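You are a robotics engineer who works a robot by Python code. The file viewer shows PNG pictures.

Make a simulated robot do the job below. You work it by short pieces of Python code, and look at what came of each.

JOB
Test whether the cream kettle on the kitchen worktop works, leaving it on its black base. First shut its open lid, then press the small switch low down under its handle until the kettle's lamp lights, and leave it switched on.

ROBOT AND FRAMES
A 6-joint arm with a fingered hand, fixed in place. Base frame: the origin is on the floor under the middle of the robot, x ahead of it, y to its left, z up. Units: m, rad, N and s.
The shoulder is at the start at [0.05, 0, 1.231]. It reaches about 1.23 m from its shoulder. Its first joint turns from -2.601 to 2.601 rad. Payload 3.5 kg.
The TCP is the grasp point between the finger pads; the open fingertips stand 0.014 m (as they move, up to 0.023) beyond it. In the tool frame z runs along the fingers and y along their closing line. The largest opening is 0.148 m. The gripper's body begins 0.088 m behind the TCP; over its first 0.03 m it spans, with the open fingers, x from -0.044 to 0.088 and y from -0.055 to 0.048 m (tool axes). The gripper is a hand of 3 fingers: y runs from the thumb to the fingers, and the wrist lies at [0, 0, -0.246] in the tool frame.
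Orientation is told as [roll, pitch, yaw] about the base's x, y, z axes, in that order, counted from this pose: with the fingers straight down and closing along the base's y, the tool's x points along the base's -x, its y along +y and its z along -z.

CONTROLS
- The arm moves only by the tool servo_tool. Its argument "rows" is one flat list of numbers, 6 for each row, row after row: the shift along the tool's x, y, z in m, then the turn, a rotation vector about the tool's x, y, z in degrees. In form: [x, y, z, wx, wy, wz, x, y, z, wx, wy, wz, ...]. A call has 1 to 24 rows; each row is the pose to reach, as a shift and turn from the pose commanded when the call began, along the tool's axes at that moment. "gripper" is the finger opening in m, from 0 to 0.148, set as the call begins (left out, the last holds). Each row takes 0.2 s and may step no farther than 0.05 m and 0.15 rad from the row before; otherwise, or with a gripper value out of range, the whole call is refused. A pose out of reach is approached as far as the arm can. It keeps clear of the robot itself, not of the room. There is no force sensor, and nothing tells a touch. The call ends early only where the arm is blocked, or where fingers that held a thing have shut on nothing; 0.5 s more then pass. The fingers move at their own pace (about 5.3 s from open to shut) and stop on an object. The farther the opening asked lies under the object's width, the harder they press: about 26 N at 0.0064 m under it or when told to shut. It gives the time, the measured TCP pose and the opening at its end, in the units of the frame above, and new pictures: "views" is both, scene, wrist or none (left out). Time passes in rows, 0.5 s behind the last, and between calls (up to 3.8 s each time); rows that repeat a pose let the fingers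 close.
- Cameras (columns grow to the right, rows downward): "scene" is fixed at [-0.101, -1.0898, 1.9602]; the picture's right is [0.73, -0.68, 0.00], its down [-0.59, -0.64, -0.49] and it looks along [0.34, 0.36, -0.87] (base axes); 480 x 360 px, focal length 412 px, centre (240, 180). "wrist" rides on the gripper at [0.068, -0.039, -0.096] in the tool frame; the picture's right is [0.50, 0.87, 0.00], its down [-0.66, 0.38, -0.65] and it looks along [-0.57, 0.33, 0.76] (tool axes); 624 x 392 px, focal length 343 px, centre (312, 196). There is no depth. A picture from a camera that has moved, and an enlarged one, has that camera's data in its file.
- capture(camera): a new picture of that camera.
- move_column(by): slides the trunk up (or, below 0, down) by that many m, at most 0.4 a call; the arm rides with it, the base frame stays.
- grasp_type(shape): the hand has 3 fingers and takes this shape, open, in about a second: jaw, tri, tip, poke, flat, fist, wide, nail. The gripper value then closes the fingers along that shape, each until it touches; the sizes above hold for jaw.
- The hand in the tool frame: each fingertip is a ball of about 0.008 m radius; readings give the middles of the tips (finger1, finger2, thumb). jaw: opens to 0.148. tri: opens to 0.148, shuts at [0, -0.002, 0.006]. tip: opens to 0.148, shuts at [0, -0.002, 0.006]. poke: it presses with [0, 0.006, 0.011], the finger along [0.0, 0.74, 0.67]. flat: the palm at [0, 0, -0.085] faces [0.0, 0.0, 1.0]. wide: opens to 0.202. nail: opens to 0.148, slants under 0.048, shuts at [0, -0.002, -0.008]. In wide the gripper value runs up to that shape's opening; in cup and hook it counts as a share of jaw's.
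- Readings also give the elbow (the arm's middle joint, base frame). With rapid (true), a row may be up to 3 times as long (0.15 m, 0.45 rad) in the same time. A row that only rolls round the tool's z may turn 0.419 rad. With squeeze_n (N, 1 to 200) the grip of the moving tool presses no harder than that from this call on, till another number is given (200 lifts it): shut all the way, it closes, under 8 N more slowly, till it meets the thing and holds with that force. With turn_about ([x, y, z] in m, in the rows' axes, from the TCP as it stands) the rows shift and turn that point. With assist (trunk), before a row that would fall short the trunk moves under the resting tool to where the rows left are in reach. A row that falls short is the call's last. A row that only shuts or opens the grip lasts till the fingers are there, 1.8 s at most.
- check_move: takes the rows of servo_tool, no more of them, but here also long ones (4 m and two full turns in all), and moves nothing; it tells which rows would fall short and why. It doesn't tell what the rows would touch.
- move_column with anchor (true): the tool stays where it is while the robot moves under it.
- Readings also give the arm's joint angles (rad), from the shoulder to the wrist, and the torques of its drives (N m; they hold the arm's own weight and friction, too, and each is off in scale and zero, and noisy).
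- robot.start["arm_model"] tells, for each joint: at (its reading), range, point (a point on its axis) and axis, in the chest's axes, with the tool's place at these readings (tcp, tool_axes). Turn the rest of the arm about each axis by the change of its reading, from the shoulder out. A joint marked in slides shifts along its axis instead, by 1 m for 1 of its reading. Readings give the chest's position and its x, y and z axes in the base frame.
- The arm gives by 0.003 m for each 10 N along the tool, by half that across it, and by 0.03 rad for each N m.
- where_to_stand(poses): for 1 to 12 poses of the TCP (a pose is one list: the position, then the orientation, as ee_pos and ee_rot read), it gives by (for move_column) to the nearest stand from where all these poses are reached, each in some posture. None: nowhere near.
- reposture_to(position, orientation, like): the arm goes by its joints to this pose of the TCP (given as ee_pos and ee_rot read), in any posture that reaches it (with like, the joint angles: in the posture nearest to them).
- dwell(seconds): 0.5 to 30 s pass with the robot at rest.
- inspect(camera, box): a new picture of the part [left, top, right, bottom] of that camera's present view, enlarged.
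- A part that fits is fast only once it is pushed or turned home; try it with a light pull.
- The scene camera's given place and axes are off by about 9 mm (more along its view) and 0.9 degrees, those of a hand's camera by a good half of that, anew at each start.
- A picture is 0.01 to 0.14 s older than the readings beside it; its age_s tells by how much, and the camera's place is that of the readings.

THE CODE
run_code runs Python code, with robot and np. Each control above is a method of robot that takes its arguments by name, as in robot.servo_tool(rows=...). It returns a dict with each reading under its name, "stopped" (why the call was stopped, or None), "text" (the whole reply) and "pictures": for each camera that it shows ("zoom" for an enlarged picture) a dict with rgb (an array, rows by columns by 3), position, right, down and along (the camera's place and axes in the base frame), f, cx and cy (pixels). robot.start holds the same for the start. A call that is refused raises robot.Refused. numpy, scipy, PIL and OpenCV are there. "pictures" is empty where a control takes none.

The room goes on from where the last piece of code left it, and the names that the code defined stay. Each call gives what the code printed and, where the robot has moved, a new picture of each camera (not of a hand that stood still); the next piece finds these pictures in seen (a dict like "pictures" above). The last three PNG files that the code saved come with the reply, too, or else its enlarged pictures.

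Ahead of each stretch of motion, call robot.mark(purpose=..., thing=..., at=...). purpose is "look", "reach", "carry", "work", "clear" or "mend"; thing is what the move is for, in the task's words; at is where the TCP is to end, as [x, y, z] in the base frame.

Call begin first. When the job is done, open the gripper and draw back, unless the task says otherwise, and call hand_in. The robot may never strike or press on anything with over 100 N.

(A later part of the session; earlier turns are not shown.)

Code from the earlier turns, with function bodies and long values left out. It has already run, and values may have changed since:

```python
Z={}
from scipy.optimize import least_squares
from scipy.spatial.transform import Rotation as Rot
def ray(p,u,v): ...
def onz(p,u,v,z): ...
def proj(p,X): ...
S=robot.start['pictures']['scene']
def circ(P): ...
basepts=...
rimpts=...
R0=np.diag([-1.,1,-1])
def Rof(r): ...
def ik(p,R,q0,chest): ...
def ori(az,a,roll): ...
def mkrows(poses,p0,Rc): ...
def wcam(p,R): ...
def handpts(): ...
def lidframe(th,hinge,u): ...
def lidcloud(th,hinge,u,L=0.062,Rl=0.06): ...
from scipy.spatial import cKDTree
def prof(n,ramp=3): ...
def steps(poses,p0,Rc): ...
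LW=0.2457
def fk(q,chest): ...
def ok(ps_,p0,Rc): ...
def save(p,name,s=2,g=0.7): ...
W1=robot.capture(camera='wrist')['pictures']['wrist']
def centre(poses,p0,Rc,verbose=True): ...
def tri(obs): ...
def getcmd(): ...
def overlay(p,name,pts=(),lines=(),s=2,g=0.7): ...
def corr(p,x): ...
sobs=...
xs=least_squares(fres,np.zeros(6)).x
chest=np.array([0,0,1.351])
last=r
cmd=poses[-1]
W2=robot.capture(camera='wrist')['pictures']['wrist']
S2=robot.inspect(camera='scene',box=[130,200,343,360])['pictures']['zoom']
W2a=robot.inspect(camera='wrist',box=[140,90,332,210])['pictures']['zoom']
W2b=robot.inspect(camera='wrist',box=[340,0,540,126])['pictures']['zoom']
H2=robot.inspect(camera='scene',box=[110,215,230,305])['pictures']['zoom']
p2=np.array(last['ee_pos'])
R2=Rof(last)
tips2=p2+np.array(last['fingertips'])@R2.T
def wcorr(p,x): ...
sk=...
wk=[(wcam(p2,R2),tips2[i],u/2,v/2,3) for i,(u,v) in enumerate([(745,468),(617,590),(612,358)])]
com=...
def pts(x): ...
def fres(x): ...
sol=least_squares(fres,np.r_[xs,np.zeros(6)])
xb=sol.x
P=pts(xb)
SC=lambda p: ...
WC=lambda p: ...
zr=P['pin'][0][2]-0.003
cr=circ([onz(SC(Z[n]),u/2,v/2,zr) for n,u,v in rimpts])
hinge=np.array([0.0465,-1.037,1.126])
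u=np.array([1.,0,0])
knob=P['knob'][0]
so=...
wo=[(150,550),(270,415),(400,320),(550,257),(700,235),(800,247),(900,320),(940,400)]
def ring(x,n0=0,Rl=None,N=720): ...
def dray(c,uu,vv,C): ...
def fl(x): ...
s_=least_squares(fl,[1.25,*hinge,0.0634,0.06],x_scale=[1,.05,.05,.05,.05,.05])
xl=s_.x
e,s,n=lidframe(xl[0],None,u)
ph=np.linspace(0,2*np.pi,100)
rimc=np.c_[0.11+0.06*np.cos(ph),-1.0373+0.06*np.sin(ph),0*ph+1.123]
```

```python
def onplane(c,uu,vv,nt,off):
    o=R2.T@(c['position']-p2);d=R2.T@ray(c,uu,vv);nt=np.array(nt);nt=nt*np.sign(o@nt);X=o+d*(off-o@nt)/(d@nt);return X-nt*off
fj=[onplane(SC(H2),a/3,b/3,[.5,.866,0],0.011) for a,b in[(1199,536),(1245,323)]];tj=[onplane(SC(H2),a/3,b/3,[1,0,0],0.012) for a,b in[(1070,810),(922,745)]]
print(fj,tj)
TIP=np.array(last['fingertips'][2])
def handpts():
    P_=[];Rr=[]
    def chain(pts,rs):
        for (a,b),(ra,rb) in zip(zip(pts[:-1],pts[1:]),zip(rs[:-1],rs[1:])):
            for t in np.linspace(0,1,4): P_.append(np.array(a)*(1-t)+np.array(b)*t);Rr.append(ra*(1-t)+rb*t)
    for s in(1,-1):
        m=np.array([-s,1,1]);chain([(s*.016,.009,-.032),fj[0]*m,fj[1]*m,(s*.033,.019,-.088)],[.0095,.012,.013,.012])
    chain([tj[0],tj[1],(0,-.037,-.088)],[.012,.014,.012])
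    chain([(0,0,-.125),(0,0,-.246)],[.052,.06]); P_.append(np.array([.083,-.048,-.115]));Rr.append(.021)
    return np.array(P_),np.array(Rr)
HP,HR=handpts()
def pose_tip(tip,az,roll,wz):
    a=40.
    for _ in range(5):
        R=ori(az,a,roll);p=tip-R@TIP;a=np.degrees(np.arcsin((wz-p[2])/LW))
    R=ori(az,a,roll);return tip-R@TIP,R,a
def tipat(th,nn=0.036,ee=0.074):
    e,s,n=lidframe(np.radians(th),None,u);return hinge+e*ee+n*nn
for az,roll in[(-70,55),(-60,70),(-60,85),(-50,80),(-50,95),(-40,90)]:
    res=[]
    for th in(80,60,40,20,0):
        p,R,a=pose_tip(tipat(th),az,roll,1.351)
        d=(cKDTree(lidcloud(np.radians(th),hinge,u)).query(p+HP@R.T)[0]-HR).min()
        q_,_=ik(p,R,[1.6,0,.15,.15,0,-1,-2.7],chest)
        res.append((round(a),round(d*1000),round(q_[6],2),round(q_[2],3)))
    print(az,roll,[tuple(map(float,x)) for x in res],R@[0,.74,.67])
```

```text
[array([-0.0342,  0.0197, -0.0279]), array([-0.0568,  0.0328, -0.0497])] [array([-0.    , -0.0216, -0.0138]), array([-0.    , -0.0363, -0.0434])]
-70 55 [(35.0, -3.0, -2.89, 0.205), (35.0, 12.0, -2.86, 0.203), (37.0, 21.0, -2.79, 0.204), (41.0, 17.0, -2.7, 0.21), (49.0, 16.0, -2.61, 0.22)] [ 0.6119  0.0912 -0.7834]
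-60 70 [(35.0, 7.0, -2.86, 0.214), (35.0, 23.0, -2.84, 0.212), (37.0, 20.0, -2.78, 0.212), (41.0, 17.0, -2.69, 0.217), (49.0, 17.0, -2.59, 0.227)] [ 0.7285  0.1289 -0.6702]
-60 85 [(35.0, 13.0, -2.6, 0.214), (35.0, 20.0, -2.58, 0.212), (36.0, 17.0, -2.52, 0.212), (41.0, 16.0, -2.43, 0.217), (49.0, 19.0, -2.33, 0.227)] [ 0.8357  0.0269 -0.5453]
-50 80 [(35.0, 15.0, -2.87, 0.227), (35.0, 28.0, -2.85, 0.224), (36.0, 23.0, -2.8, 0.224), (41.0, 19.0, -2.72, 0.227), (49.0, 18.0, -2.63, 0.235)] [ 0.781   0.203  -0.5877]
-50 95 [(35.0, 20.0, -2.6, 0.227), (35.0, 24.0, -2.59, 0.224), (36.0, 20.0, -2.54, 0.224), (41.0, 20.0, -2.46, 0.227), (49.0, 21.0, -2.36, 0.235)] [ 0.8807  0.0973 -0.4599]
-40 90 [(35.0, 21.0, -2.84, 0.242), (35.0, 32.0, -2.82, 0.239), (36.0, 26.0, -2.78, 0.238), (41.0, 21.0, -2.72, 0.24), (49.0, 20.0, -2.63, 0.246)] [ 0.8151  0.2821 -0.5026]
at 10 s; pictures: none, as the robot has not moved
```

```python
def plan(spec,wz,p0,Rc):
    raw=[pose_tip(t,az,ro,wz)[:2] for t,az,ro in spec]
    c=centre(raw,p0,Rc);dz=np.array([a[0][2]-b[0][2] for a,b in zip(c,raw)])
    dz=np.convolve(np.r_[dz[0],dz,dz[-1]],[.25,.5,.25],'valid')
    out=[pose_tip(t,az,ro,wz+d)[:2] for (t,az,ro),d in zip(spec,dz)]
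    print(steps(out,p0,Rc),ok(out,p0,Rc));return out
def bez(P_,t):
    P_=[np.array(p,float) for p in P_]
    while len(P_)>1: P_=[a*(1-t)+b*t for a,b in zip(P_[:-1],P_[1:])]
    return P_[0]
def go(poses,p0,Rc,**k):
    global last,cmd
    assert ok(poses,p0,Rc)[0]
    r=robot.servo_tool(rows=mkrows(poses,p0,Rc),**k);print(r['text']);last=r;cmd=poses[-1]
    print('cmd',cmd[0],Rot.from_matrix(cmd[1]@R0).as_euler('xyz'),'tip now',np.array(r['ee_pos'])+Rof(r)@np.array(r['fingertips'][2]))
p0,Rc=getcmd();print(p0,cmd[0])
t0=p0+Rc@TIP;t1=tipat(80.6,0.048)
spec=[(bez([t0,[-0.025,-1.02,1.205],t1],t),-85+30*t,45+35*t) for t in prof(9)]
poses=plan(spec,1.350,p0,Rc)
tree=cKDTree(lidcloud(np.radians(80.6),hinge,u));cl=[round(float((tree.query(p+HP@R.T)[0]-HR).min()),3) for p,R in poses];print(cl,t1)
assert min(cl)>0.012
robot.mark(purpose='reach',thing="kettle's open lid",at=poses[-1][0].tolist())
go(poses,p0,Rc)
W3=robot.capture(camera='wrist')['pictures']['wrist'];overlay(WC(W3),'w3.png',[knob,hinge],[ring(xl,0.002)])
S3=robot.inspect(camera='scene',box=[220,270,340,360])['pictures']['zoom'];overlay(SC(S3),'s3.png',[knob,t1],s=3)
```

```text
[-0.0248 -0.8854  1.1915] [-0.025  -0.885   1.1915]
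[(-3.4, 3.4), (-3.4, 3.8), (-2.4, 4.8), (-2.6, 4.6), (-1.6, 5.6), (-1.4, 5.8), (-1.6, 5.6), (-2.2, 5.0), (-2.0, 5.2)]
(np.float64(0.0305252268613197), 0.07532810184993124) (True, 'every row is in reach')
[0.098, 0.08, 0.06, 0.047, 0.039, 0.034, 0.029, 0.026, 0.024] [ 0.0112 -1.037   1.2068]
time: 11.9
ee_pos: [0.0094, -1.0318, 1.2083]
ee_rot: [-0.241, -0.937, -0.668]
finger_gap: 0.0
shape: poke
fingertips: [[0.0157, 0.0099, -0.0325], [-0.0154, 0.0086, -0.032], [0.0004, -0.0005, 0.0059]]
joint angles: [1.747, 0.0, 0.206, 0.236, 0.789, -0.955, -2.794]
joint torques: [-0.23, -0.02, -0.22, -0.22, 0.69, 0.45, -0.06]
elbow: [-0.086, -0.7675, 1.3482]
joints allow a turn about the tool's z of: [5.76, -0.175]
trunk travel left (down, up): [-0.866, 0.104]
chest position: [0.0003, -0.0007, 1.351]
chest axes: [[1.0, 0.0, 0.0001], [0.0, 1.0, 0.0003], [-0.0001, -0.0003, 1.0]]
cmd [ 0.009  -1.0329  1.2105] [-0.2428 -0.9379 -0.662 ] tip now [ 0.0116 -1.0359  1.2047]
at 12 s; pictures: scene, wrist, w3.png, s3.png
```

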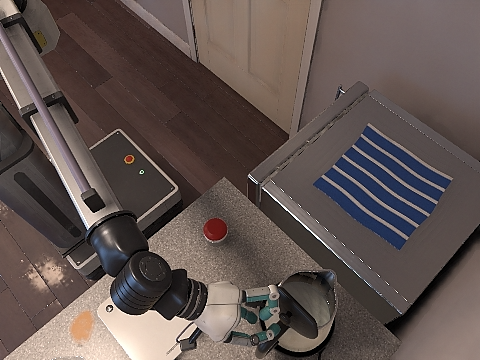

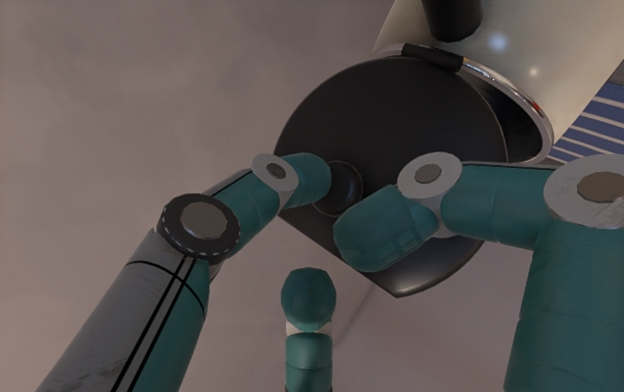

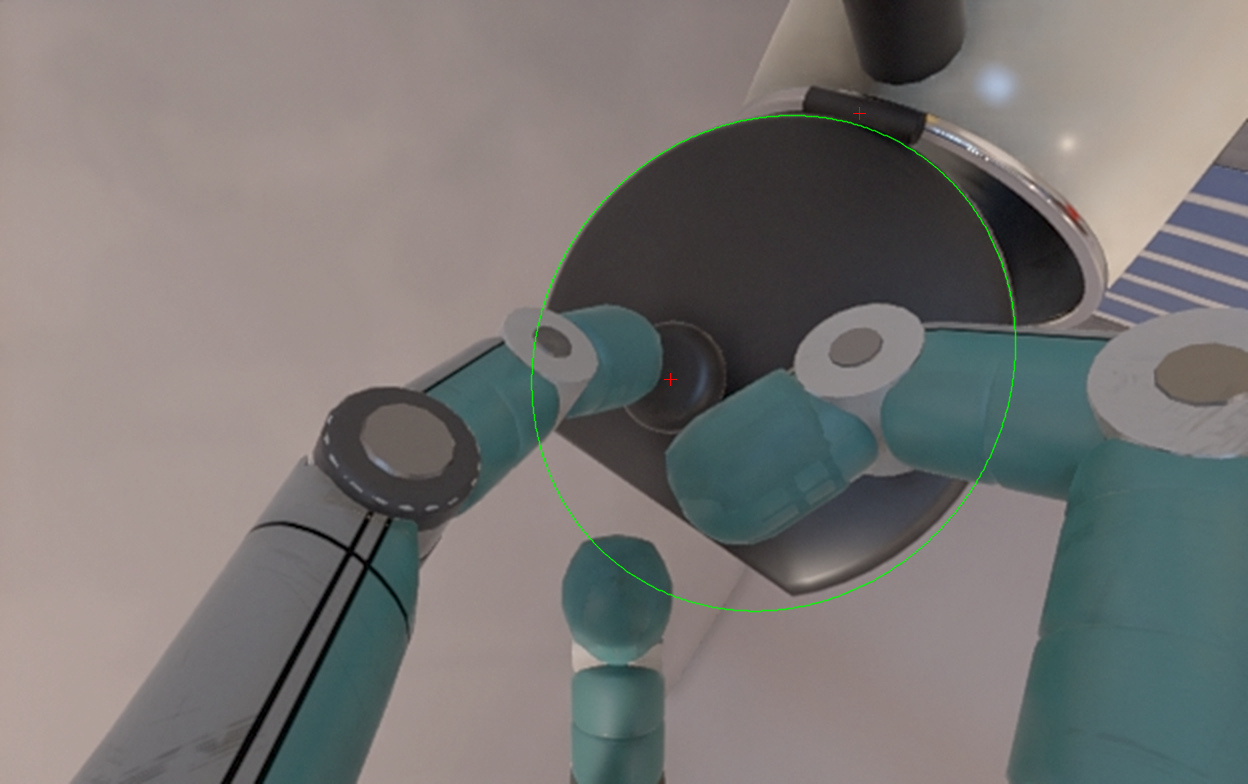

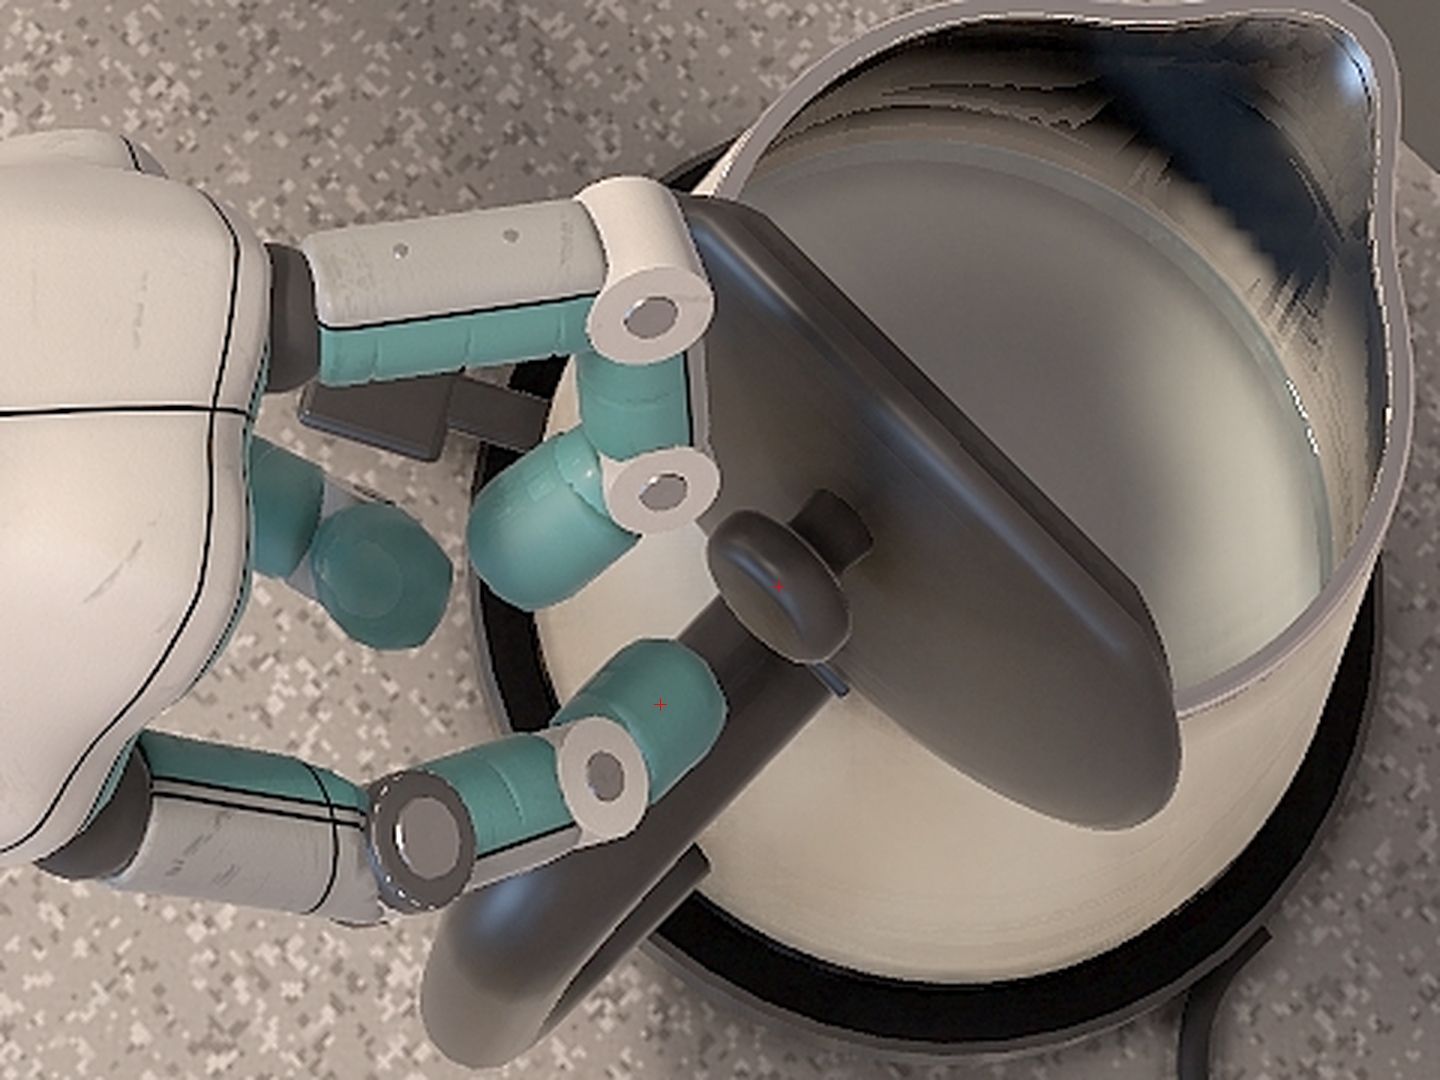

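```python
p0,Rc=getcmd()
spec=[(tipat(80.6,0.043),-55,80),(tipat(80.6,0.037),-55,80)]+[(tipat(80.6-83.1*t),-55,80) for t in prof(19)]
poses=plan(spec,1.351,p0,Rc)
robot.mark(purpose='work',thing="kettle's open lid",at=poses[-1][0].tolist())
go(poses,p0,Rc)
print(spec[-1])
xl0=xl.copy();xl0[0]=0;knob0=hinge+[0.0738,0,0.0228]
W4=robot.capture(camera='wrist')['pictures']['wrist'];overlay(WC(W4),'w4.png',[knob0,hinge],[ring(xl0,0.002)])
S4=robot.inspect(camera='scene',box=[235,260,355,350])['pictures']['zoom'];overlay(SC(S4),'s4.png',[knob0],[ring(xl0,0.002)],s=3)
```

```text
[(-3.4, 3.8), (-3.2, 3.6), (-3.2, 4.0), (-3.4, 3.8), (-2.8, 4.4), (-2.6, 4.6), (-2.8, 4.4), (-3.4, 3.8), (-2.8, 4.4), (-3.0, 4.2), (-3.2, 4.0), (-3.4, 3.8), (-3.6, 3.2), (-4.4, 2.8), (-4.2, 3.4), (-4.6, 3.4), (-4.4, 3.2), (-4.4, 3.6), (-4.2, 5.0), (-3.4, 5.4), (-4.0, 4.4)]
(np.float64(0.007026838038140983), 0.038406060005529735) (True, 'every row is in reach')
time: 16.6
ee_pos: [0.1179, -1.0335, 1.167]
ee_rot: [-0.154, -0.701, -0.733]
finger_gap: 0.0
shape: poke
fingertips: [[0.0157, 0.0099, -0.0325], [-0.0154, 0.0086, -0.032], [-0.0001, -0.0001, 0.0047]]
joint angles: [1.595, 0.0, 0.216, 0.246, 0.468, -1.012, -2.513]
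joint torques: [-1.49, 0.0, -4.92, -4.36, -1.38, -2.64, 0.0]
elbow: [0.0317, -0.8024, 1.3485]
joints allow a turn about the tool's z of: [5.411, -0.349]
trunk travel left (down, up): [-0.866, 0.104]
chest position: [-0.0002, 0.0008, 1.3508]
chest axes: [[1.0, -0.0003, 0.0004], [0.0003, 1.0, -0.0014], [-0.0004, 0.0014, 1.0]]
cmd [ 0.1204 -1.0338  1.1634] [-0.1452 -0.6871 -0.7334] tip now [ 0.1196 -1.0362  1.1635]
(array([ 0.122 , -1.037 ,  1.1587]), -55, 80)
at 17 s; pictures: scene, wrist, w4.png, s4.png
```

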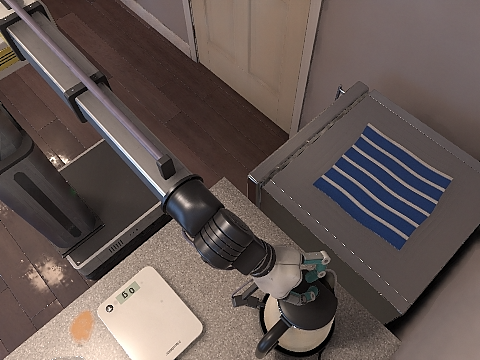

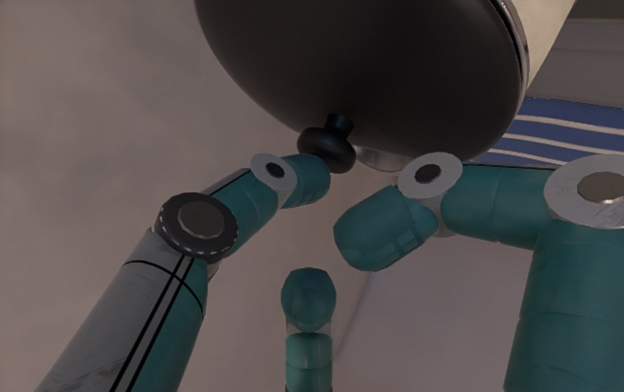

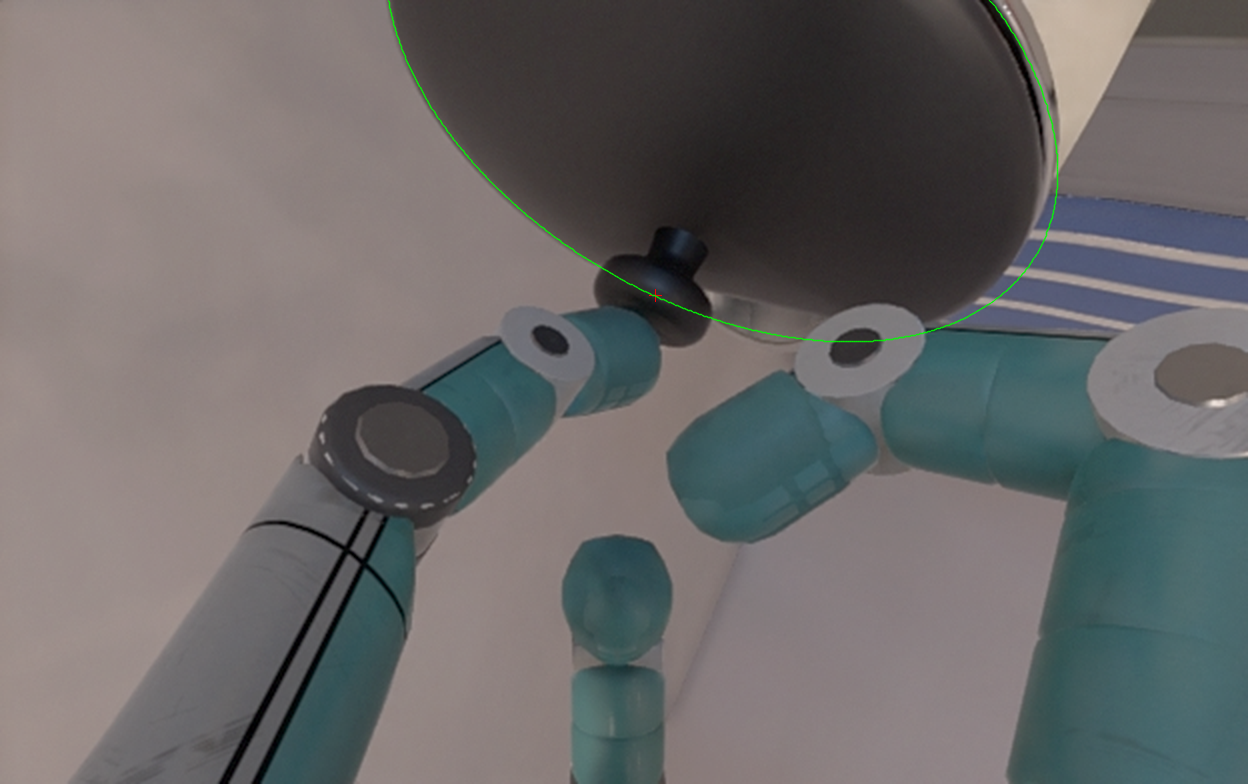

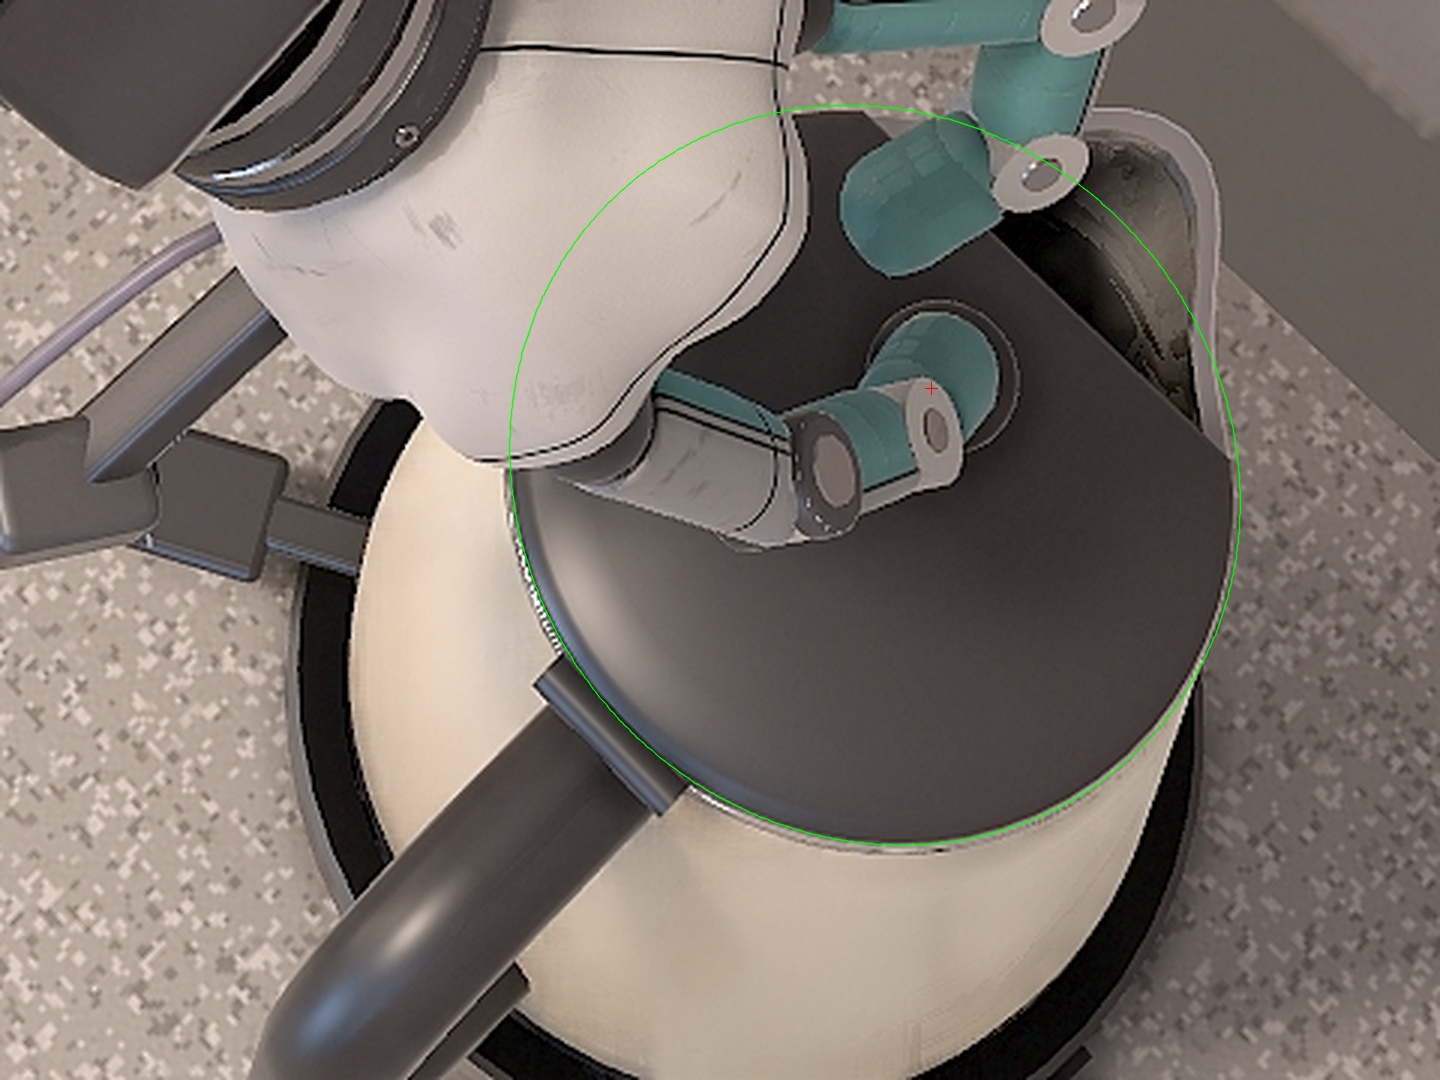

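```python
axis=np.array([0.11,-1.0373]);pad=np.mean([P[k][0] for k in('po+','pi+','pi-','po-')],0);rad=np.r_[pad[:2]-axis,0];print(pad,np.linalg.norm(rad));rad/=np.linalg.norm(rad)
ph=np.linspace(0,2*np.pi,120)
body=np.vstack([np.c_[axis[0]+r_*np.cos(ph),axis[1]+r_*np.sin(ph),0*ph+z] for z,r_ in zip(np.linspace(0.94,1.125,40),np.linspace(0.082,0.062,40))]+[lidcloud(0,hinge,u),[knob0+[0,0,0.005]]])
tree=cKDTree(body)
print('scale corners',[onz(SC(S),a/3,b/3,0.92) for a,b in[(610,990),(445,797),(292,925)]],'jar',onz(SC(S),647/3,686/3,0.98))
for z in(0.89,0.9,0.91):print(z,circ([onz(WC(W2b),a/2,b/2,z) for a,b in[(450,17),(540,10),(650,38),(770,105),(870,200),(940,305),(1002,550),(985,690)]]))
tp=pad+rad*0.002
for z in(0.975,0.962,0.95):
    p,R,a=pose_tip(np.r_[tp[:2],z],-58,80,1.173);X=p+HP@R.T;print(z,a,(tree.query(X)[0]-HR).min(),(X[:,2]-HR).min(),ik(p,R,last['joint angles'],np.array([0,0,1.173]))[0])
p0,Rc=getcmd();t0=p0+Rc@TIP;t1=np.r_[tp[:2],1.153]
spec=[(bez([t0,t0+[-0.003,0.003,0.045],t1+[0.008,-0.012,0.045],t1],t),-55-3*t,80) for t in prof(10)]
poses=plan(spec,1.351,p0,Rc)
cl=[round(float((tree.query(p+HP@R.T)[0]-HR).min()),3) for p,R in poses];print(cl)
assert min(cl)>0.01
robot.mark(purpose='reach',thing="kettle's small switch",at=poses[-1][0].tolist())
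go(poses,p0,Rc)
W5=robot.capture(camera='wrist')['pictures']['wrist'];overlay(WC(W5),'w5.png',[knob0,hinge,pad])
S5=robot.inspect(camera='scene',box=[235,260,355,350])['pictures']['zoom'];overlay(SC(S5),'s5.png',[knob0],s=3)
```

```text
[ 0.0534 -0.9403  0.9508] 0.11231603665225583
scale corners [array([-0.0726, -0.903 ,  0.92  ]), array([-0.0717, -0.6862,  0.92  ]), array([-0.2282, -0.6845,  0.92  ])] jar [ 0.1088 -0.7514  0.98  ]
0.89 (array([ 0.1252, -1.0546]), np.float64(0.09757377114898953), np.float64(0.0003380549999857513))
0.9 (array([ 0.1186, -1.0474]), np.float64(0.09477104535083147), np.float64(0.0003283446499718484))
0.91 (array([ 0.1119, -1.0403]), np.float64(0.0919683195526524), np.float64(0.00031863429996251136))
0.975 51.832649665663226 0.02947908413010412 0.966851513440175 [ 1.6689  0.      0.1853  0.1853  0.4474 -1.0593 -2.5208]
0.962 56.926021927384674 0.024168386996197357 0.958258681116064 [ 1.6554  0.      0.1926  0.1926  0.3723 -1.1189 -2.475 ]
0.95 62.34531384426546 0.01869260197934845 0.9508754369715727 [ 1.6408  0.      0.2008  0.2008  0.2989 -1.1859 -2.4325]
[(-6.2, 2.6), (-4.0, 2.8), (-3.6, 3.6), (-3.4, 3.4), (-2.6, 4.2), (-2.6, 4.2), (-2.6, 4.2), (-3.0, 3.4), (-2.8, 3.6), (-3.0, 6.6)]
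(np.float64(0.020907830177138823), 0.06173699645457462) (True, 'every row is in reach')
[0.019, 0.026, 0.036, 0.045, 0.055, 0.064, 0.066, 0.066, 0.065, 0.063]
time: 19.2
ee_pos: [0.0509, -0.9352, 1.1557]
ee_rot: [-0.133, -0.651, -0.792]
finger_gap: 0.0
shape: poke
fingertips: [[0.0157, 0.0099, -0.0325], [-0.0154, 0.0086, -0.032], [0.0, 0.0004, 0.0059]]
joint angles: [1.669, 0.0, 0.171, 0.201, 0.443, -1.061, -2.519]
joint torques: [-0.1, 0.0, 0.24, 0.13, 0.39, 0.37, 0.0]
elbow: [-0.0189, -0.709, 1.3487]
joints allow a turn about the tool's z of: [5.411, -0.349]
trunk travel left (down, up): [-0.866, 0.104]
chest position: [0.0007, -0.0016, 1.352]
chest axes: [[1.0, 0.0, 0.0001], [0.0, 1.0, 0.0001], [-0.0001, -0.0001, 1.0]]
cmd [ 0.0511 -0.9354  1.1579] [-0.1331 -0.6451 -0.7932] tip now [ 0.0531 -0.938   1.151 ]
at 19 s; pictures: scene, wrist, w5.png, s5.png
```

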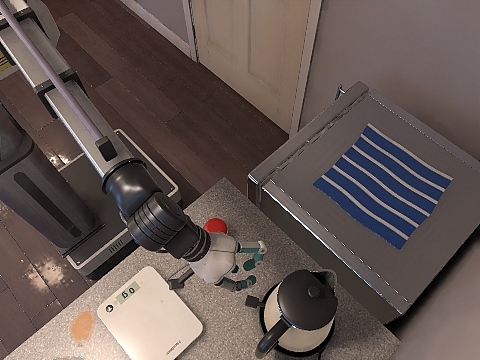

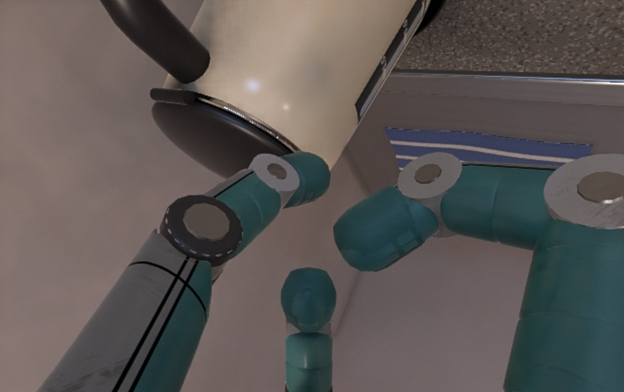

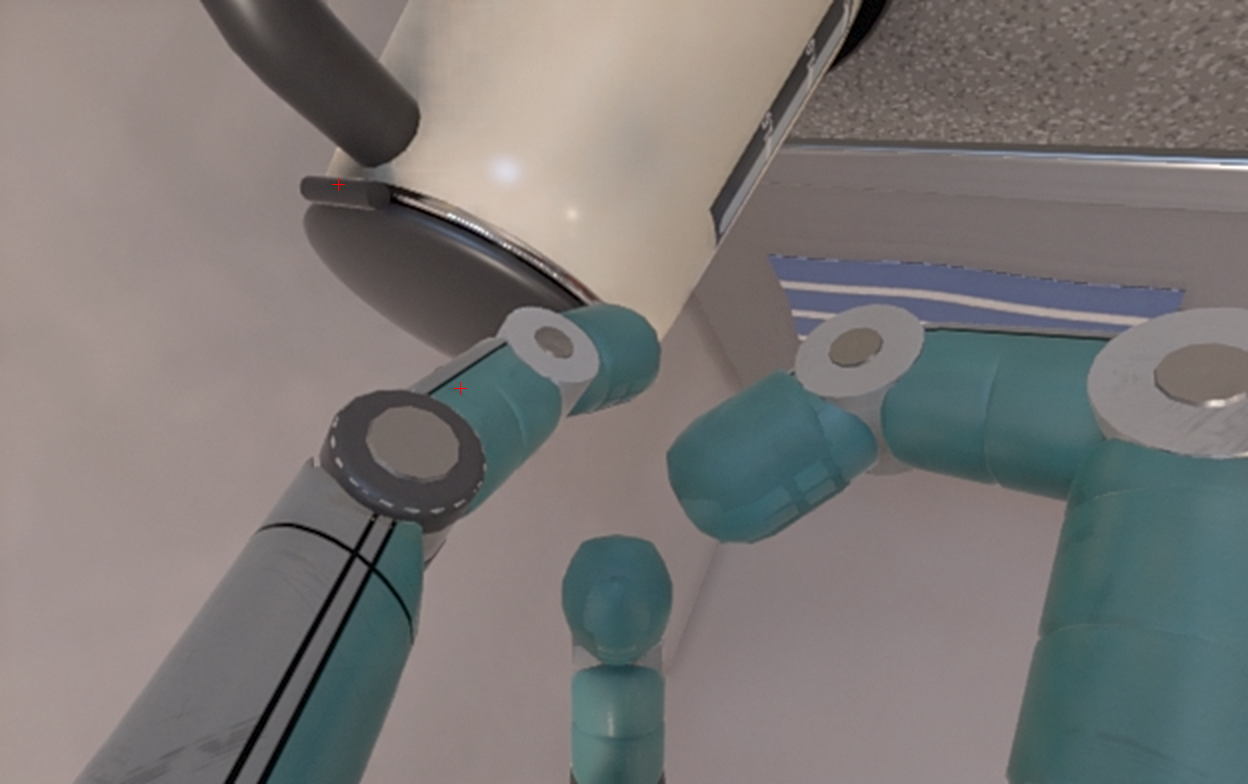

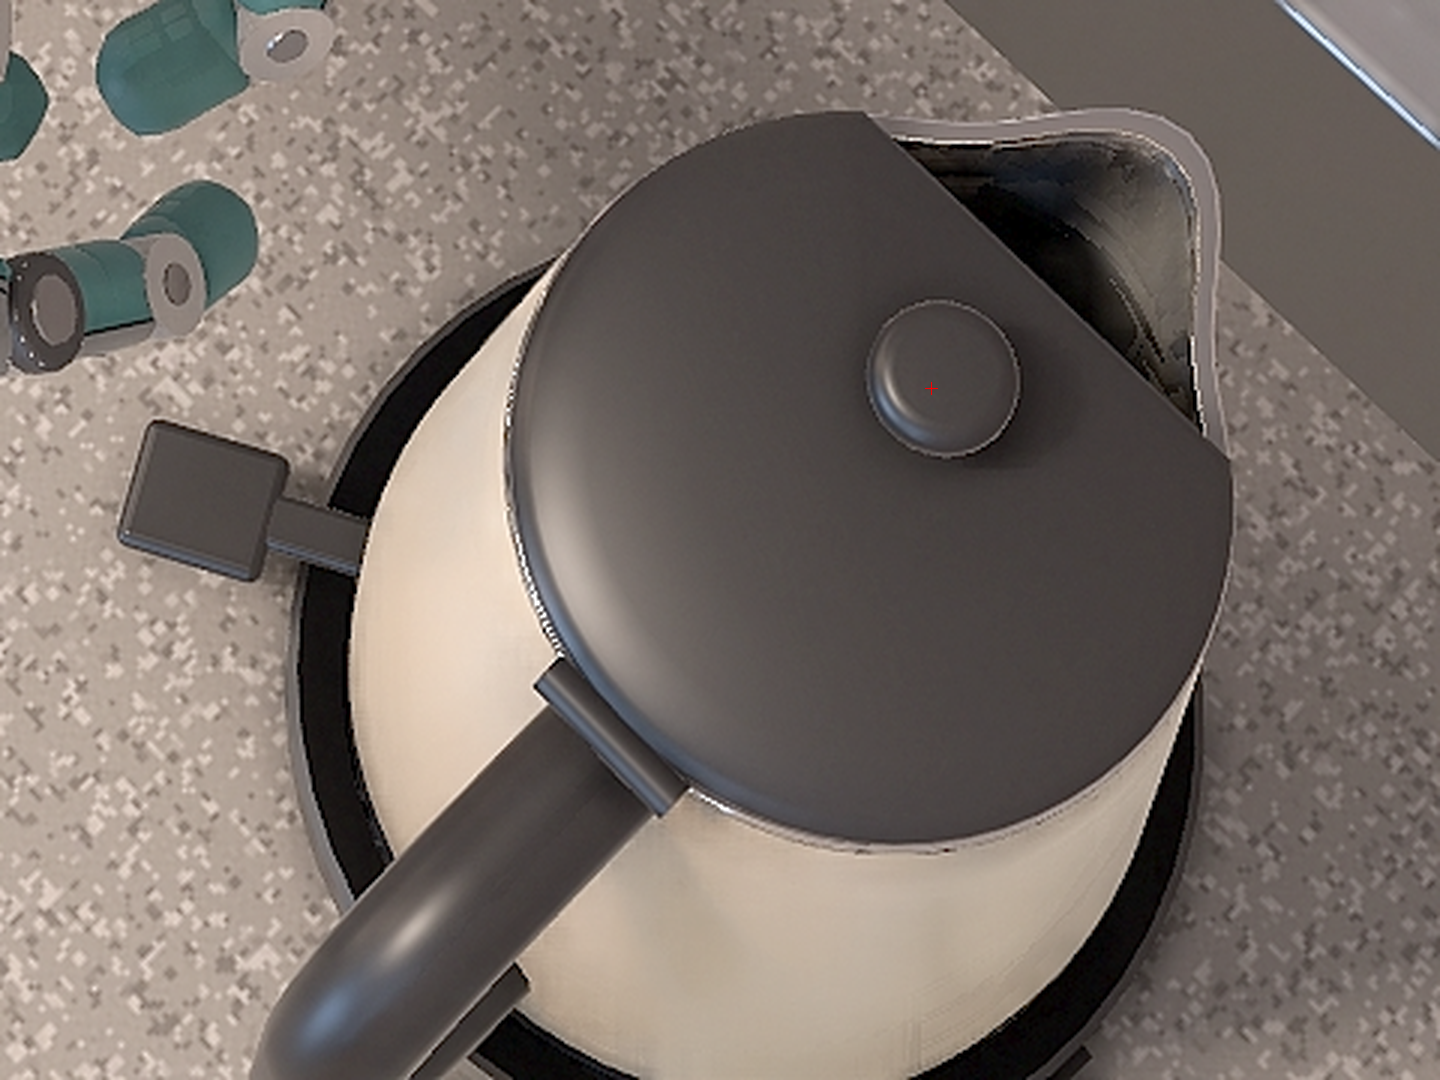

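```python
L5=robot.inspect(camera='wrist',box=[140,70,320,183])['pictures']['zoom'];save(L5,'l5.png',g=0.55)
robot.mark(purpose='reach',thing="kettle's small switch",at=[0.051,-0.935,0.977])
r=robot.move_column(by=-0.179);print(r['text']);last=r
print('tip',np.array(r['ee_pos'])+Rof(r)@np.array(r['fingertips'][2]))
padc=np.array([P[k][0] for k in('po+','pi+','pi-','po-','po+')])
W6=robot.capture(camera='wrist')['pictures']['wrist'];overlay(WC(W6),'w6.png',[pad],[padc])
S6=robot.inspect(camera='scene',box=[210,260,330,350])['pictures']['zoom'];overlay(SC(S6),'s6.png',[pad],s=3)
```

```text
time: 21.8
ee_pos: [0.0505, -0.9355, 0.9768]
ee_rot: [-0.133, -0.649, -0.792]
finger_gap: 0.0
shape: poke
fingertips: [[0.0157, 0.0099, -0.0325], [-0.0154, 0.0086, -0.032], [0.0, 0.0004, 0.0059]]
joint angles: [1.667, 0.0, 0.171, 0.201, 0.442, -1.063, -2.519]
joint torques: [0.07, -0.01, 0.33, 0.32, 0.34, 0.32, 0.03]
elbow: [-0.022, -0.7039, 1.171]
trunk travel left (down, up): [-0.687, 0.283]
chest position: [0.001, -0.0002, 1.1716]
chest axes: [[1.0, 0.0, 0.0], [0.0, 1.0, 0.0001], [0.0, -0.0001, 1.0]]
tip [ 0.0527 -0.9383  0.9721]
at 22 s; pictures: scene, wrist, l5.png, w6.png, s6.png
```

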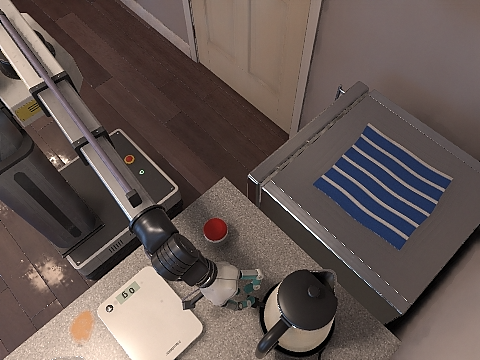

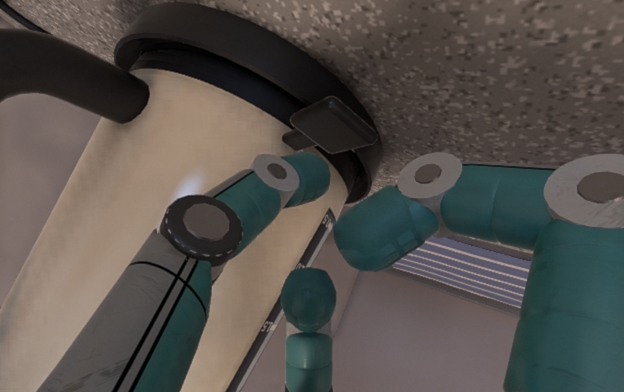

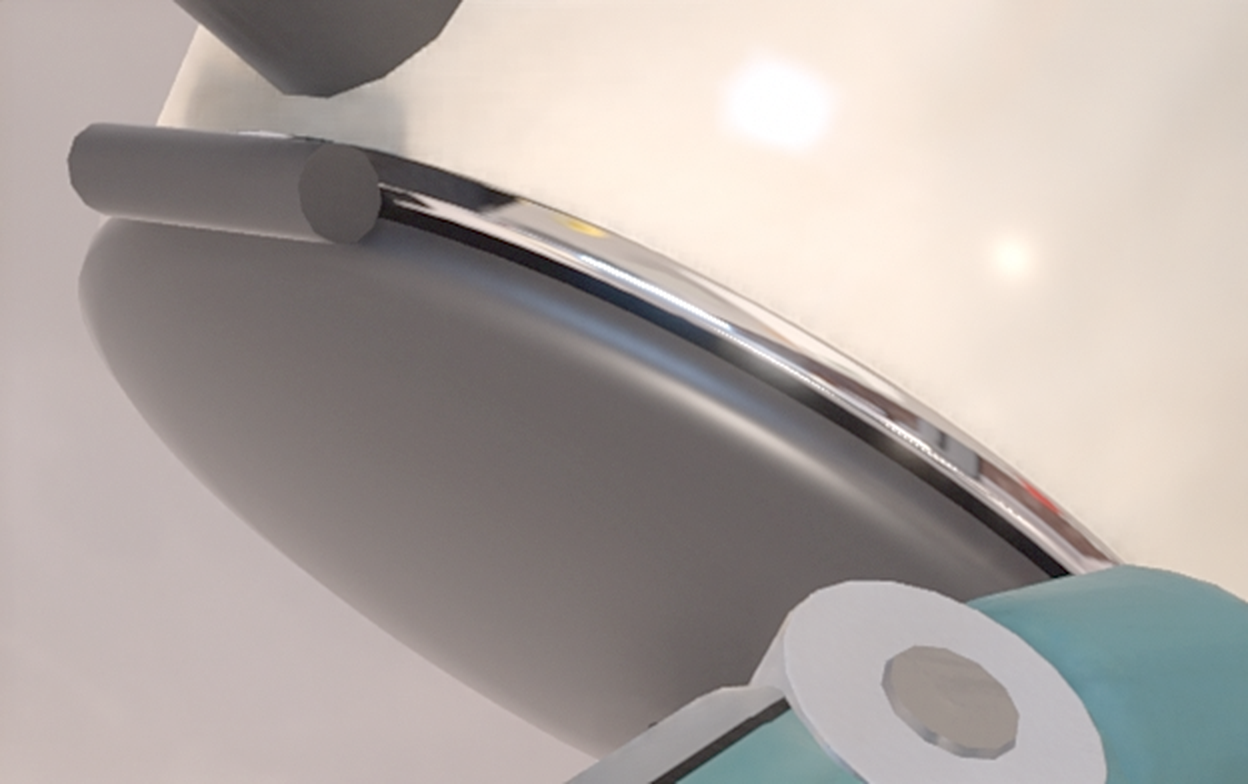

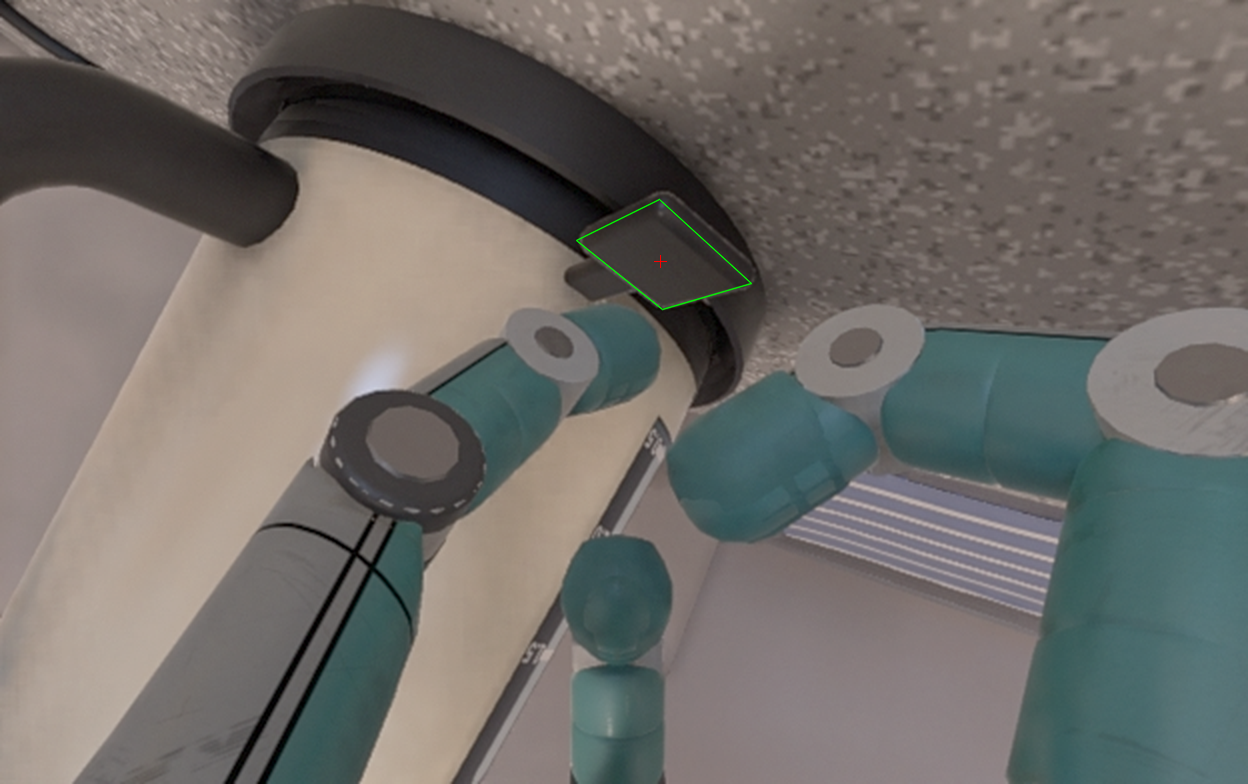

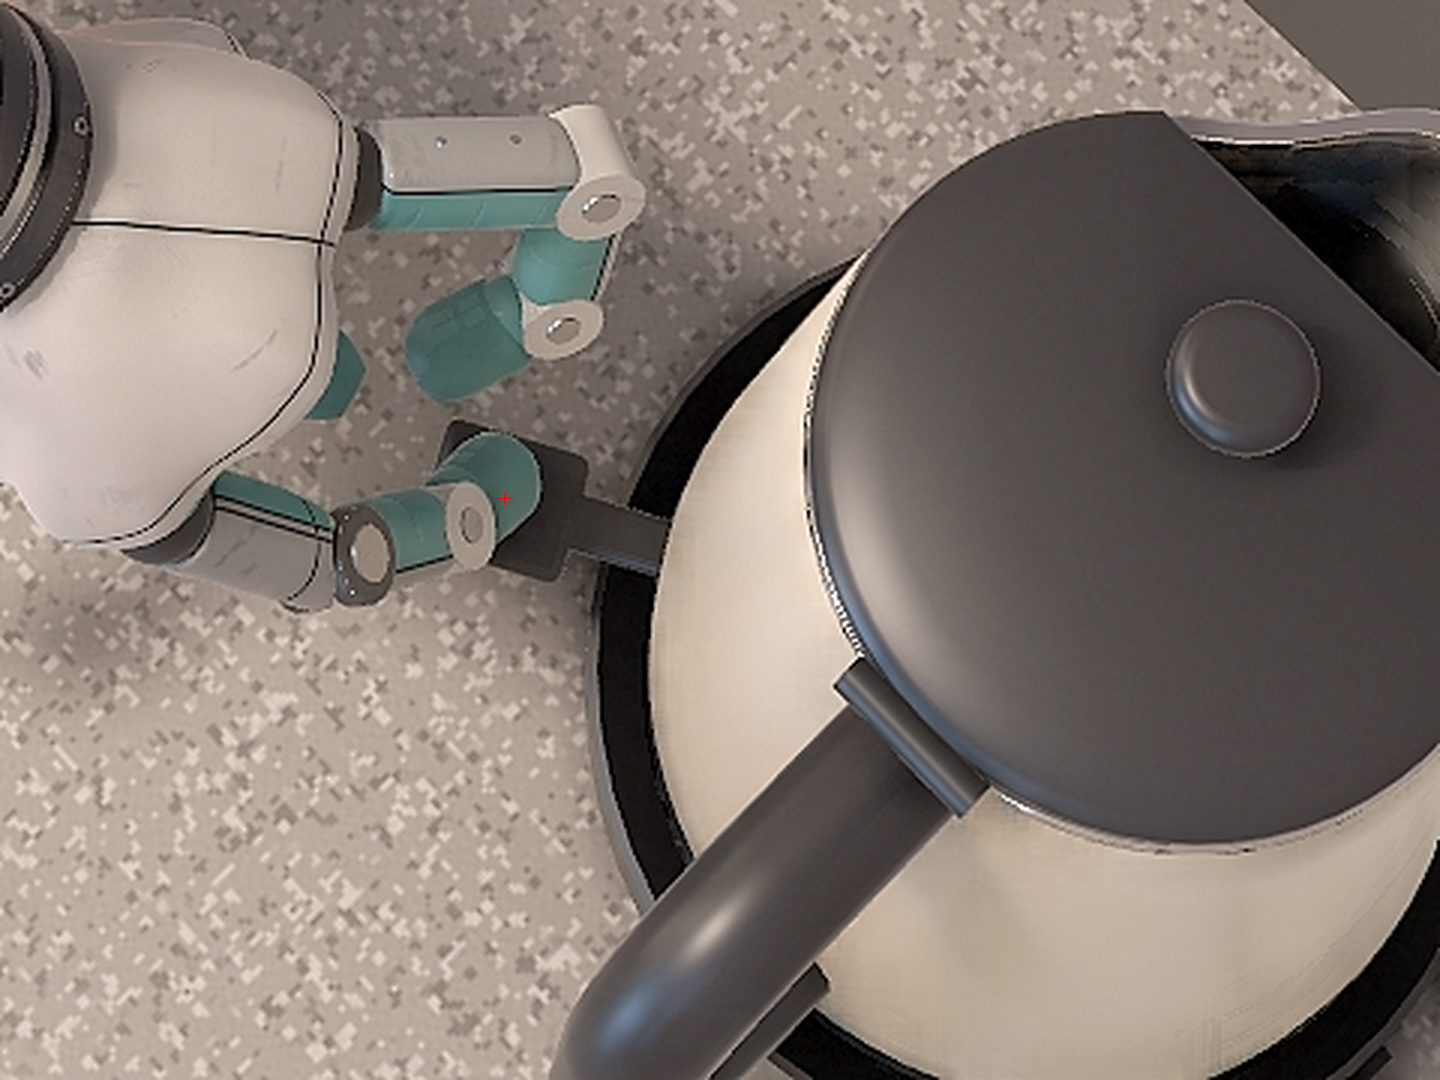

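```python
TIP=np.array(last['fingertips'][2])
p0,Rc=getcmd();t0=p0+Rc@TIP;print(t0,p0[2]-LW*Rc[2,2])
t1=np.r_[tp[:2]-rad[:2]*0.0005,t0[2]-0.017]
spec=[(t0+(t1-t0)*t,-58,80) for t in (0.2,0.42,0.6,0.76,0.9,1.0)]
wz=p0[2]-LW*Rc[2,2]
poses=plan(spec,wz,p0,Rc)
robot.mark(purpose='work',thing="kettle's small switch",at=poses[-1][0].tolist())
go(poses,p0,Rc)
W7=robot.capture(camera='wrist')['pictures']['wrist'];overlay(WC(W7),'w7.png',[pad],[padc])
S7=robot.inspect(camera='scene',box=[225,270,345,360])['pictures']['zoom'];overlay(SC(S7),'s7.png',[pad],s=3)
```

```text
[ 0.0538 -0.9387  0.9729] 1.1718693979774826
[(-3.4, 5.4), (-3.2, 6.8), (-2.8, 6.4), (-2.8, 6.0), (-2.2, 5.8), (-2.4, 5.2)]
(np.float64(0.00365344900656796), 0.030472651796695307) (True, 'every row is in reach')
time: 23.6
ee_pos: [0.0509, -0.9379, 0.9587]
ee_rot: [-0.1, -0.526, -0.813]
finger_gap: 0.0
shape: poke
fingertips: [[0.0157, 0.0099, -0.0325], [-0.0154, 0.0086, -0.032], [0.0, 0.0004, 0.0059]]
joint angles: [1.651, 0.0, 0.183, 0.211, 0.34, -1.152, -2.457]
joint torques: [0.25, 0.03, -0.32, -0.14, 0.32, 0.34, -0.02]
elbow: [-0.0072, -0.729, 1.1728]
joints allow a turn about the tool's z of: [5.411, -0.524]
trunk travel left (down, up): [-0.687, 0.283]
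chest position: [0.001, -0.0003, 1.1712]
chest axes: [[1.0, 0.0, 0.0], [0.0, 1.0, 0.0001], [0.0, -0.0001, 1.0]]
cmd [ 0.0508 -0.9367  0.961 ] [-0.1008 -0.5185 -0.811 ] tip now [ 0.0528 -0.9402  0.9536]
at 24 s; pictures: scene, wrist, w7.png, s7.png
```

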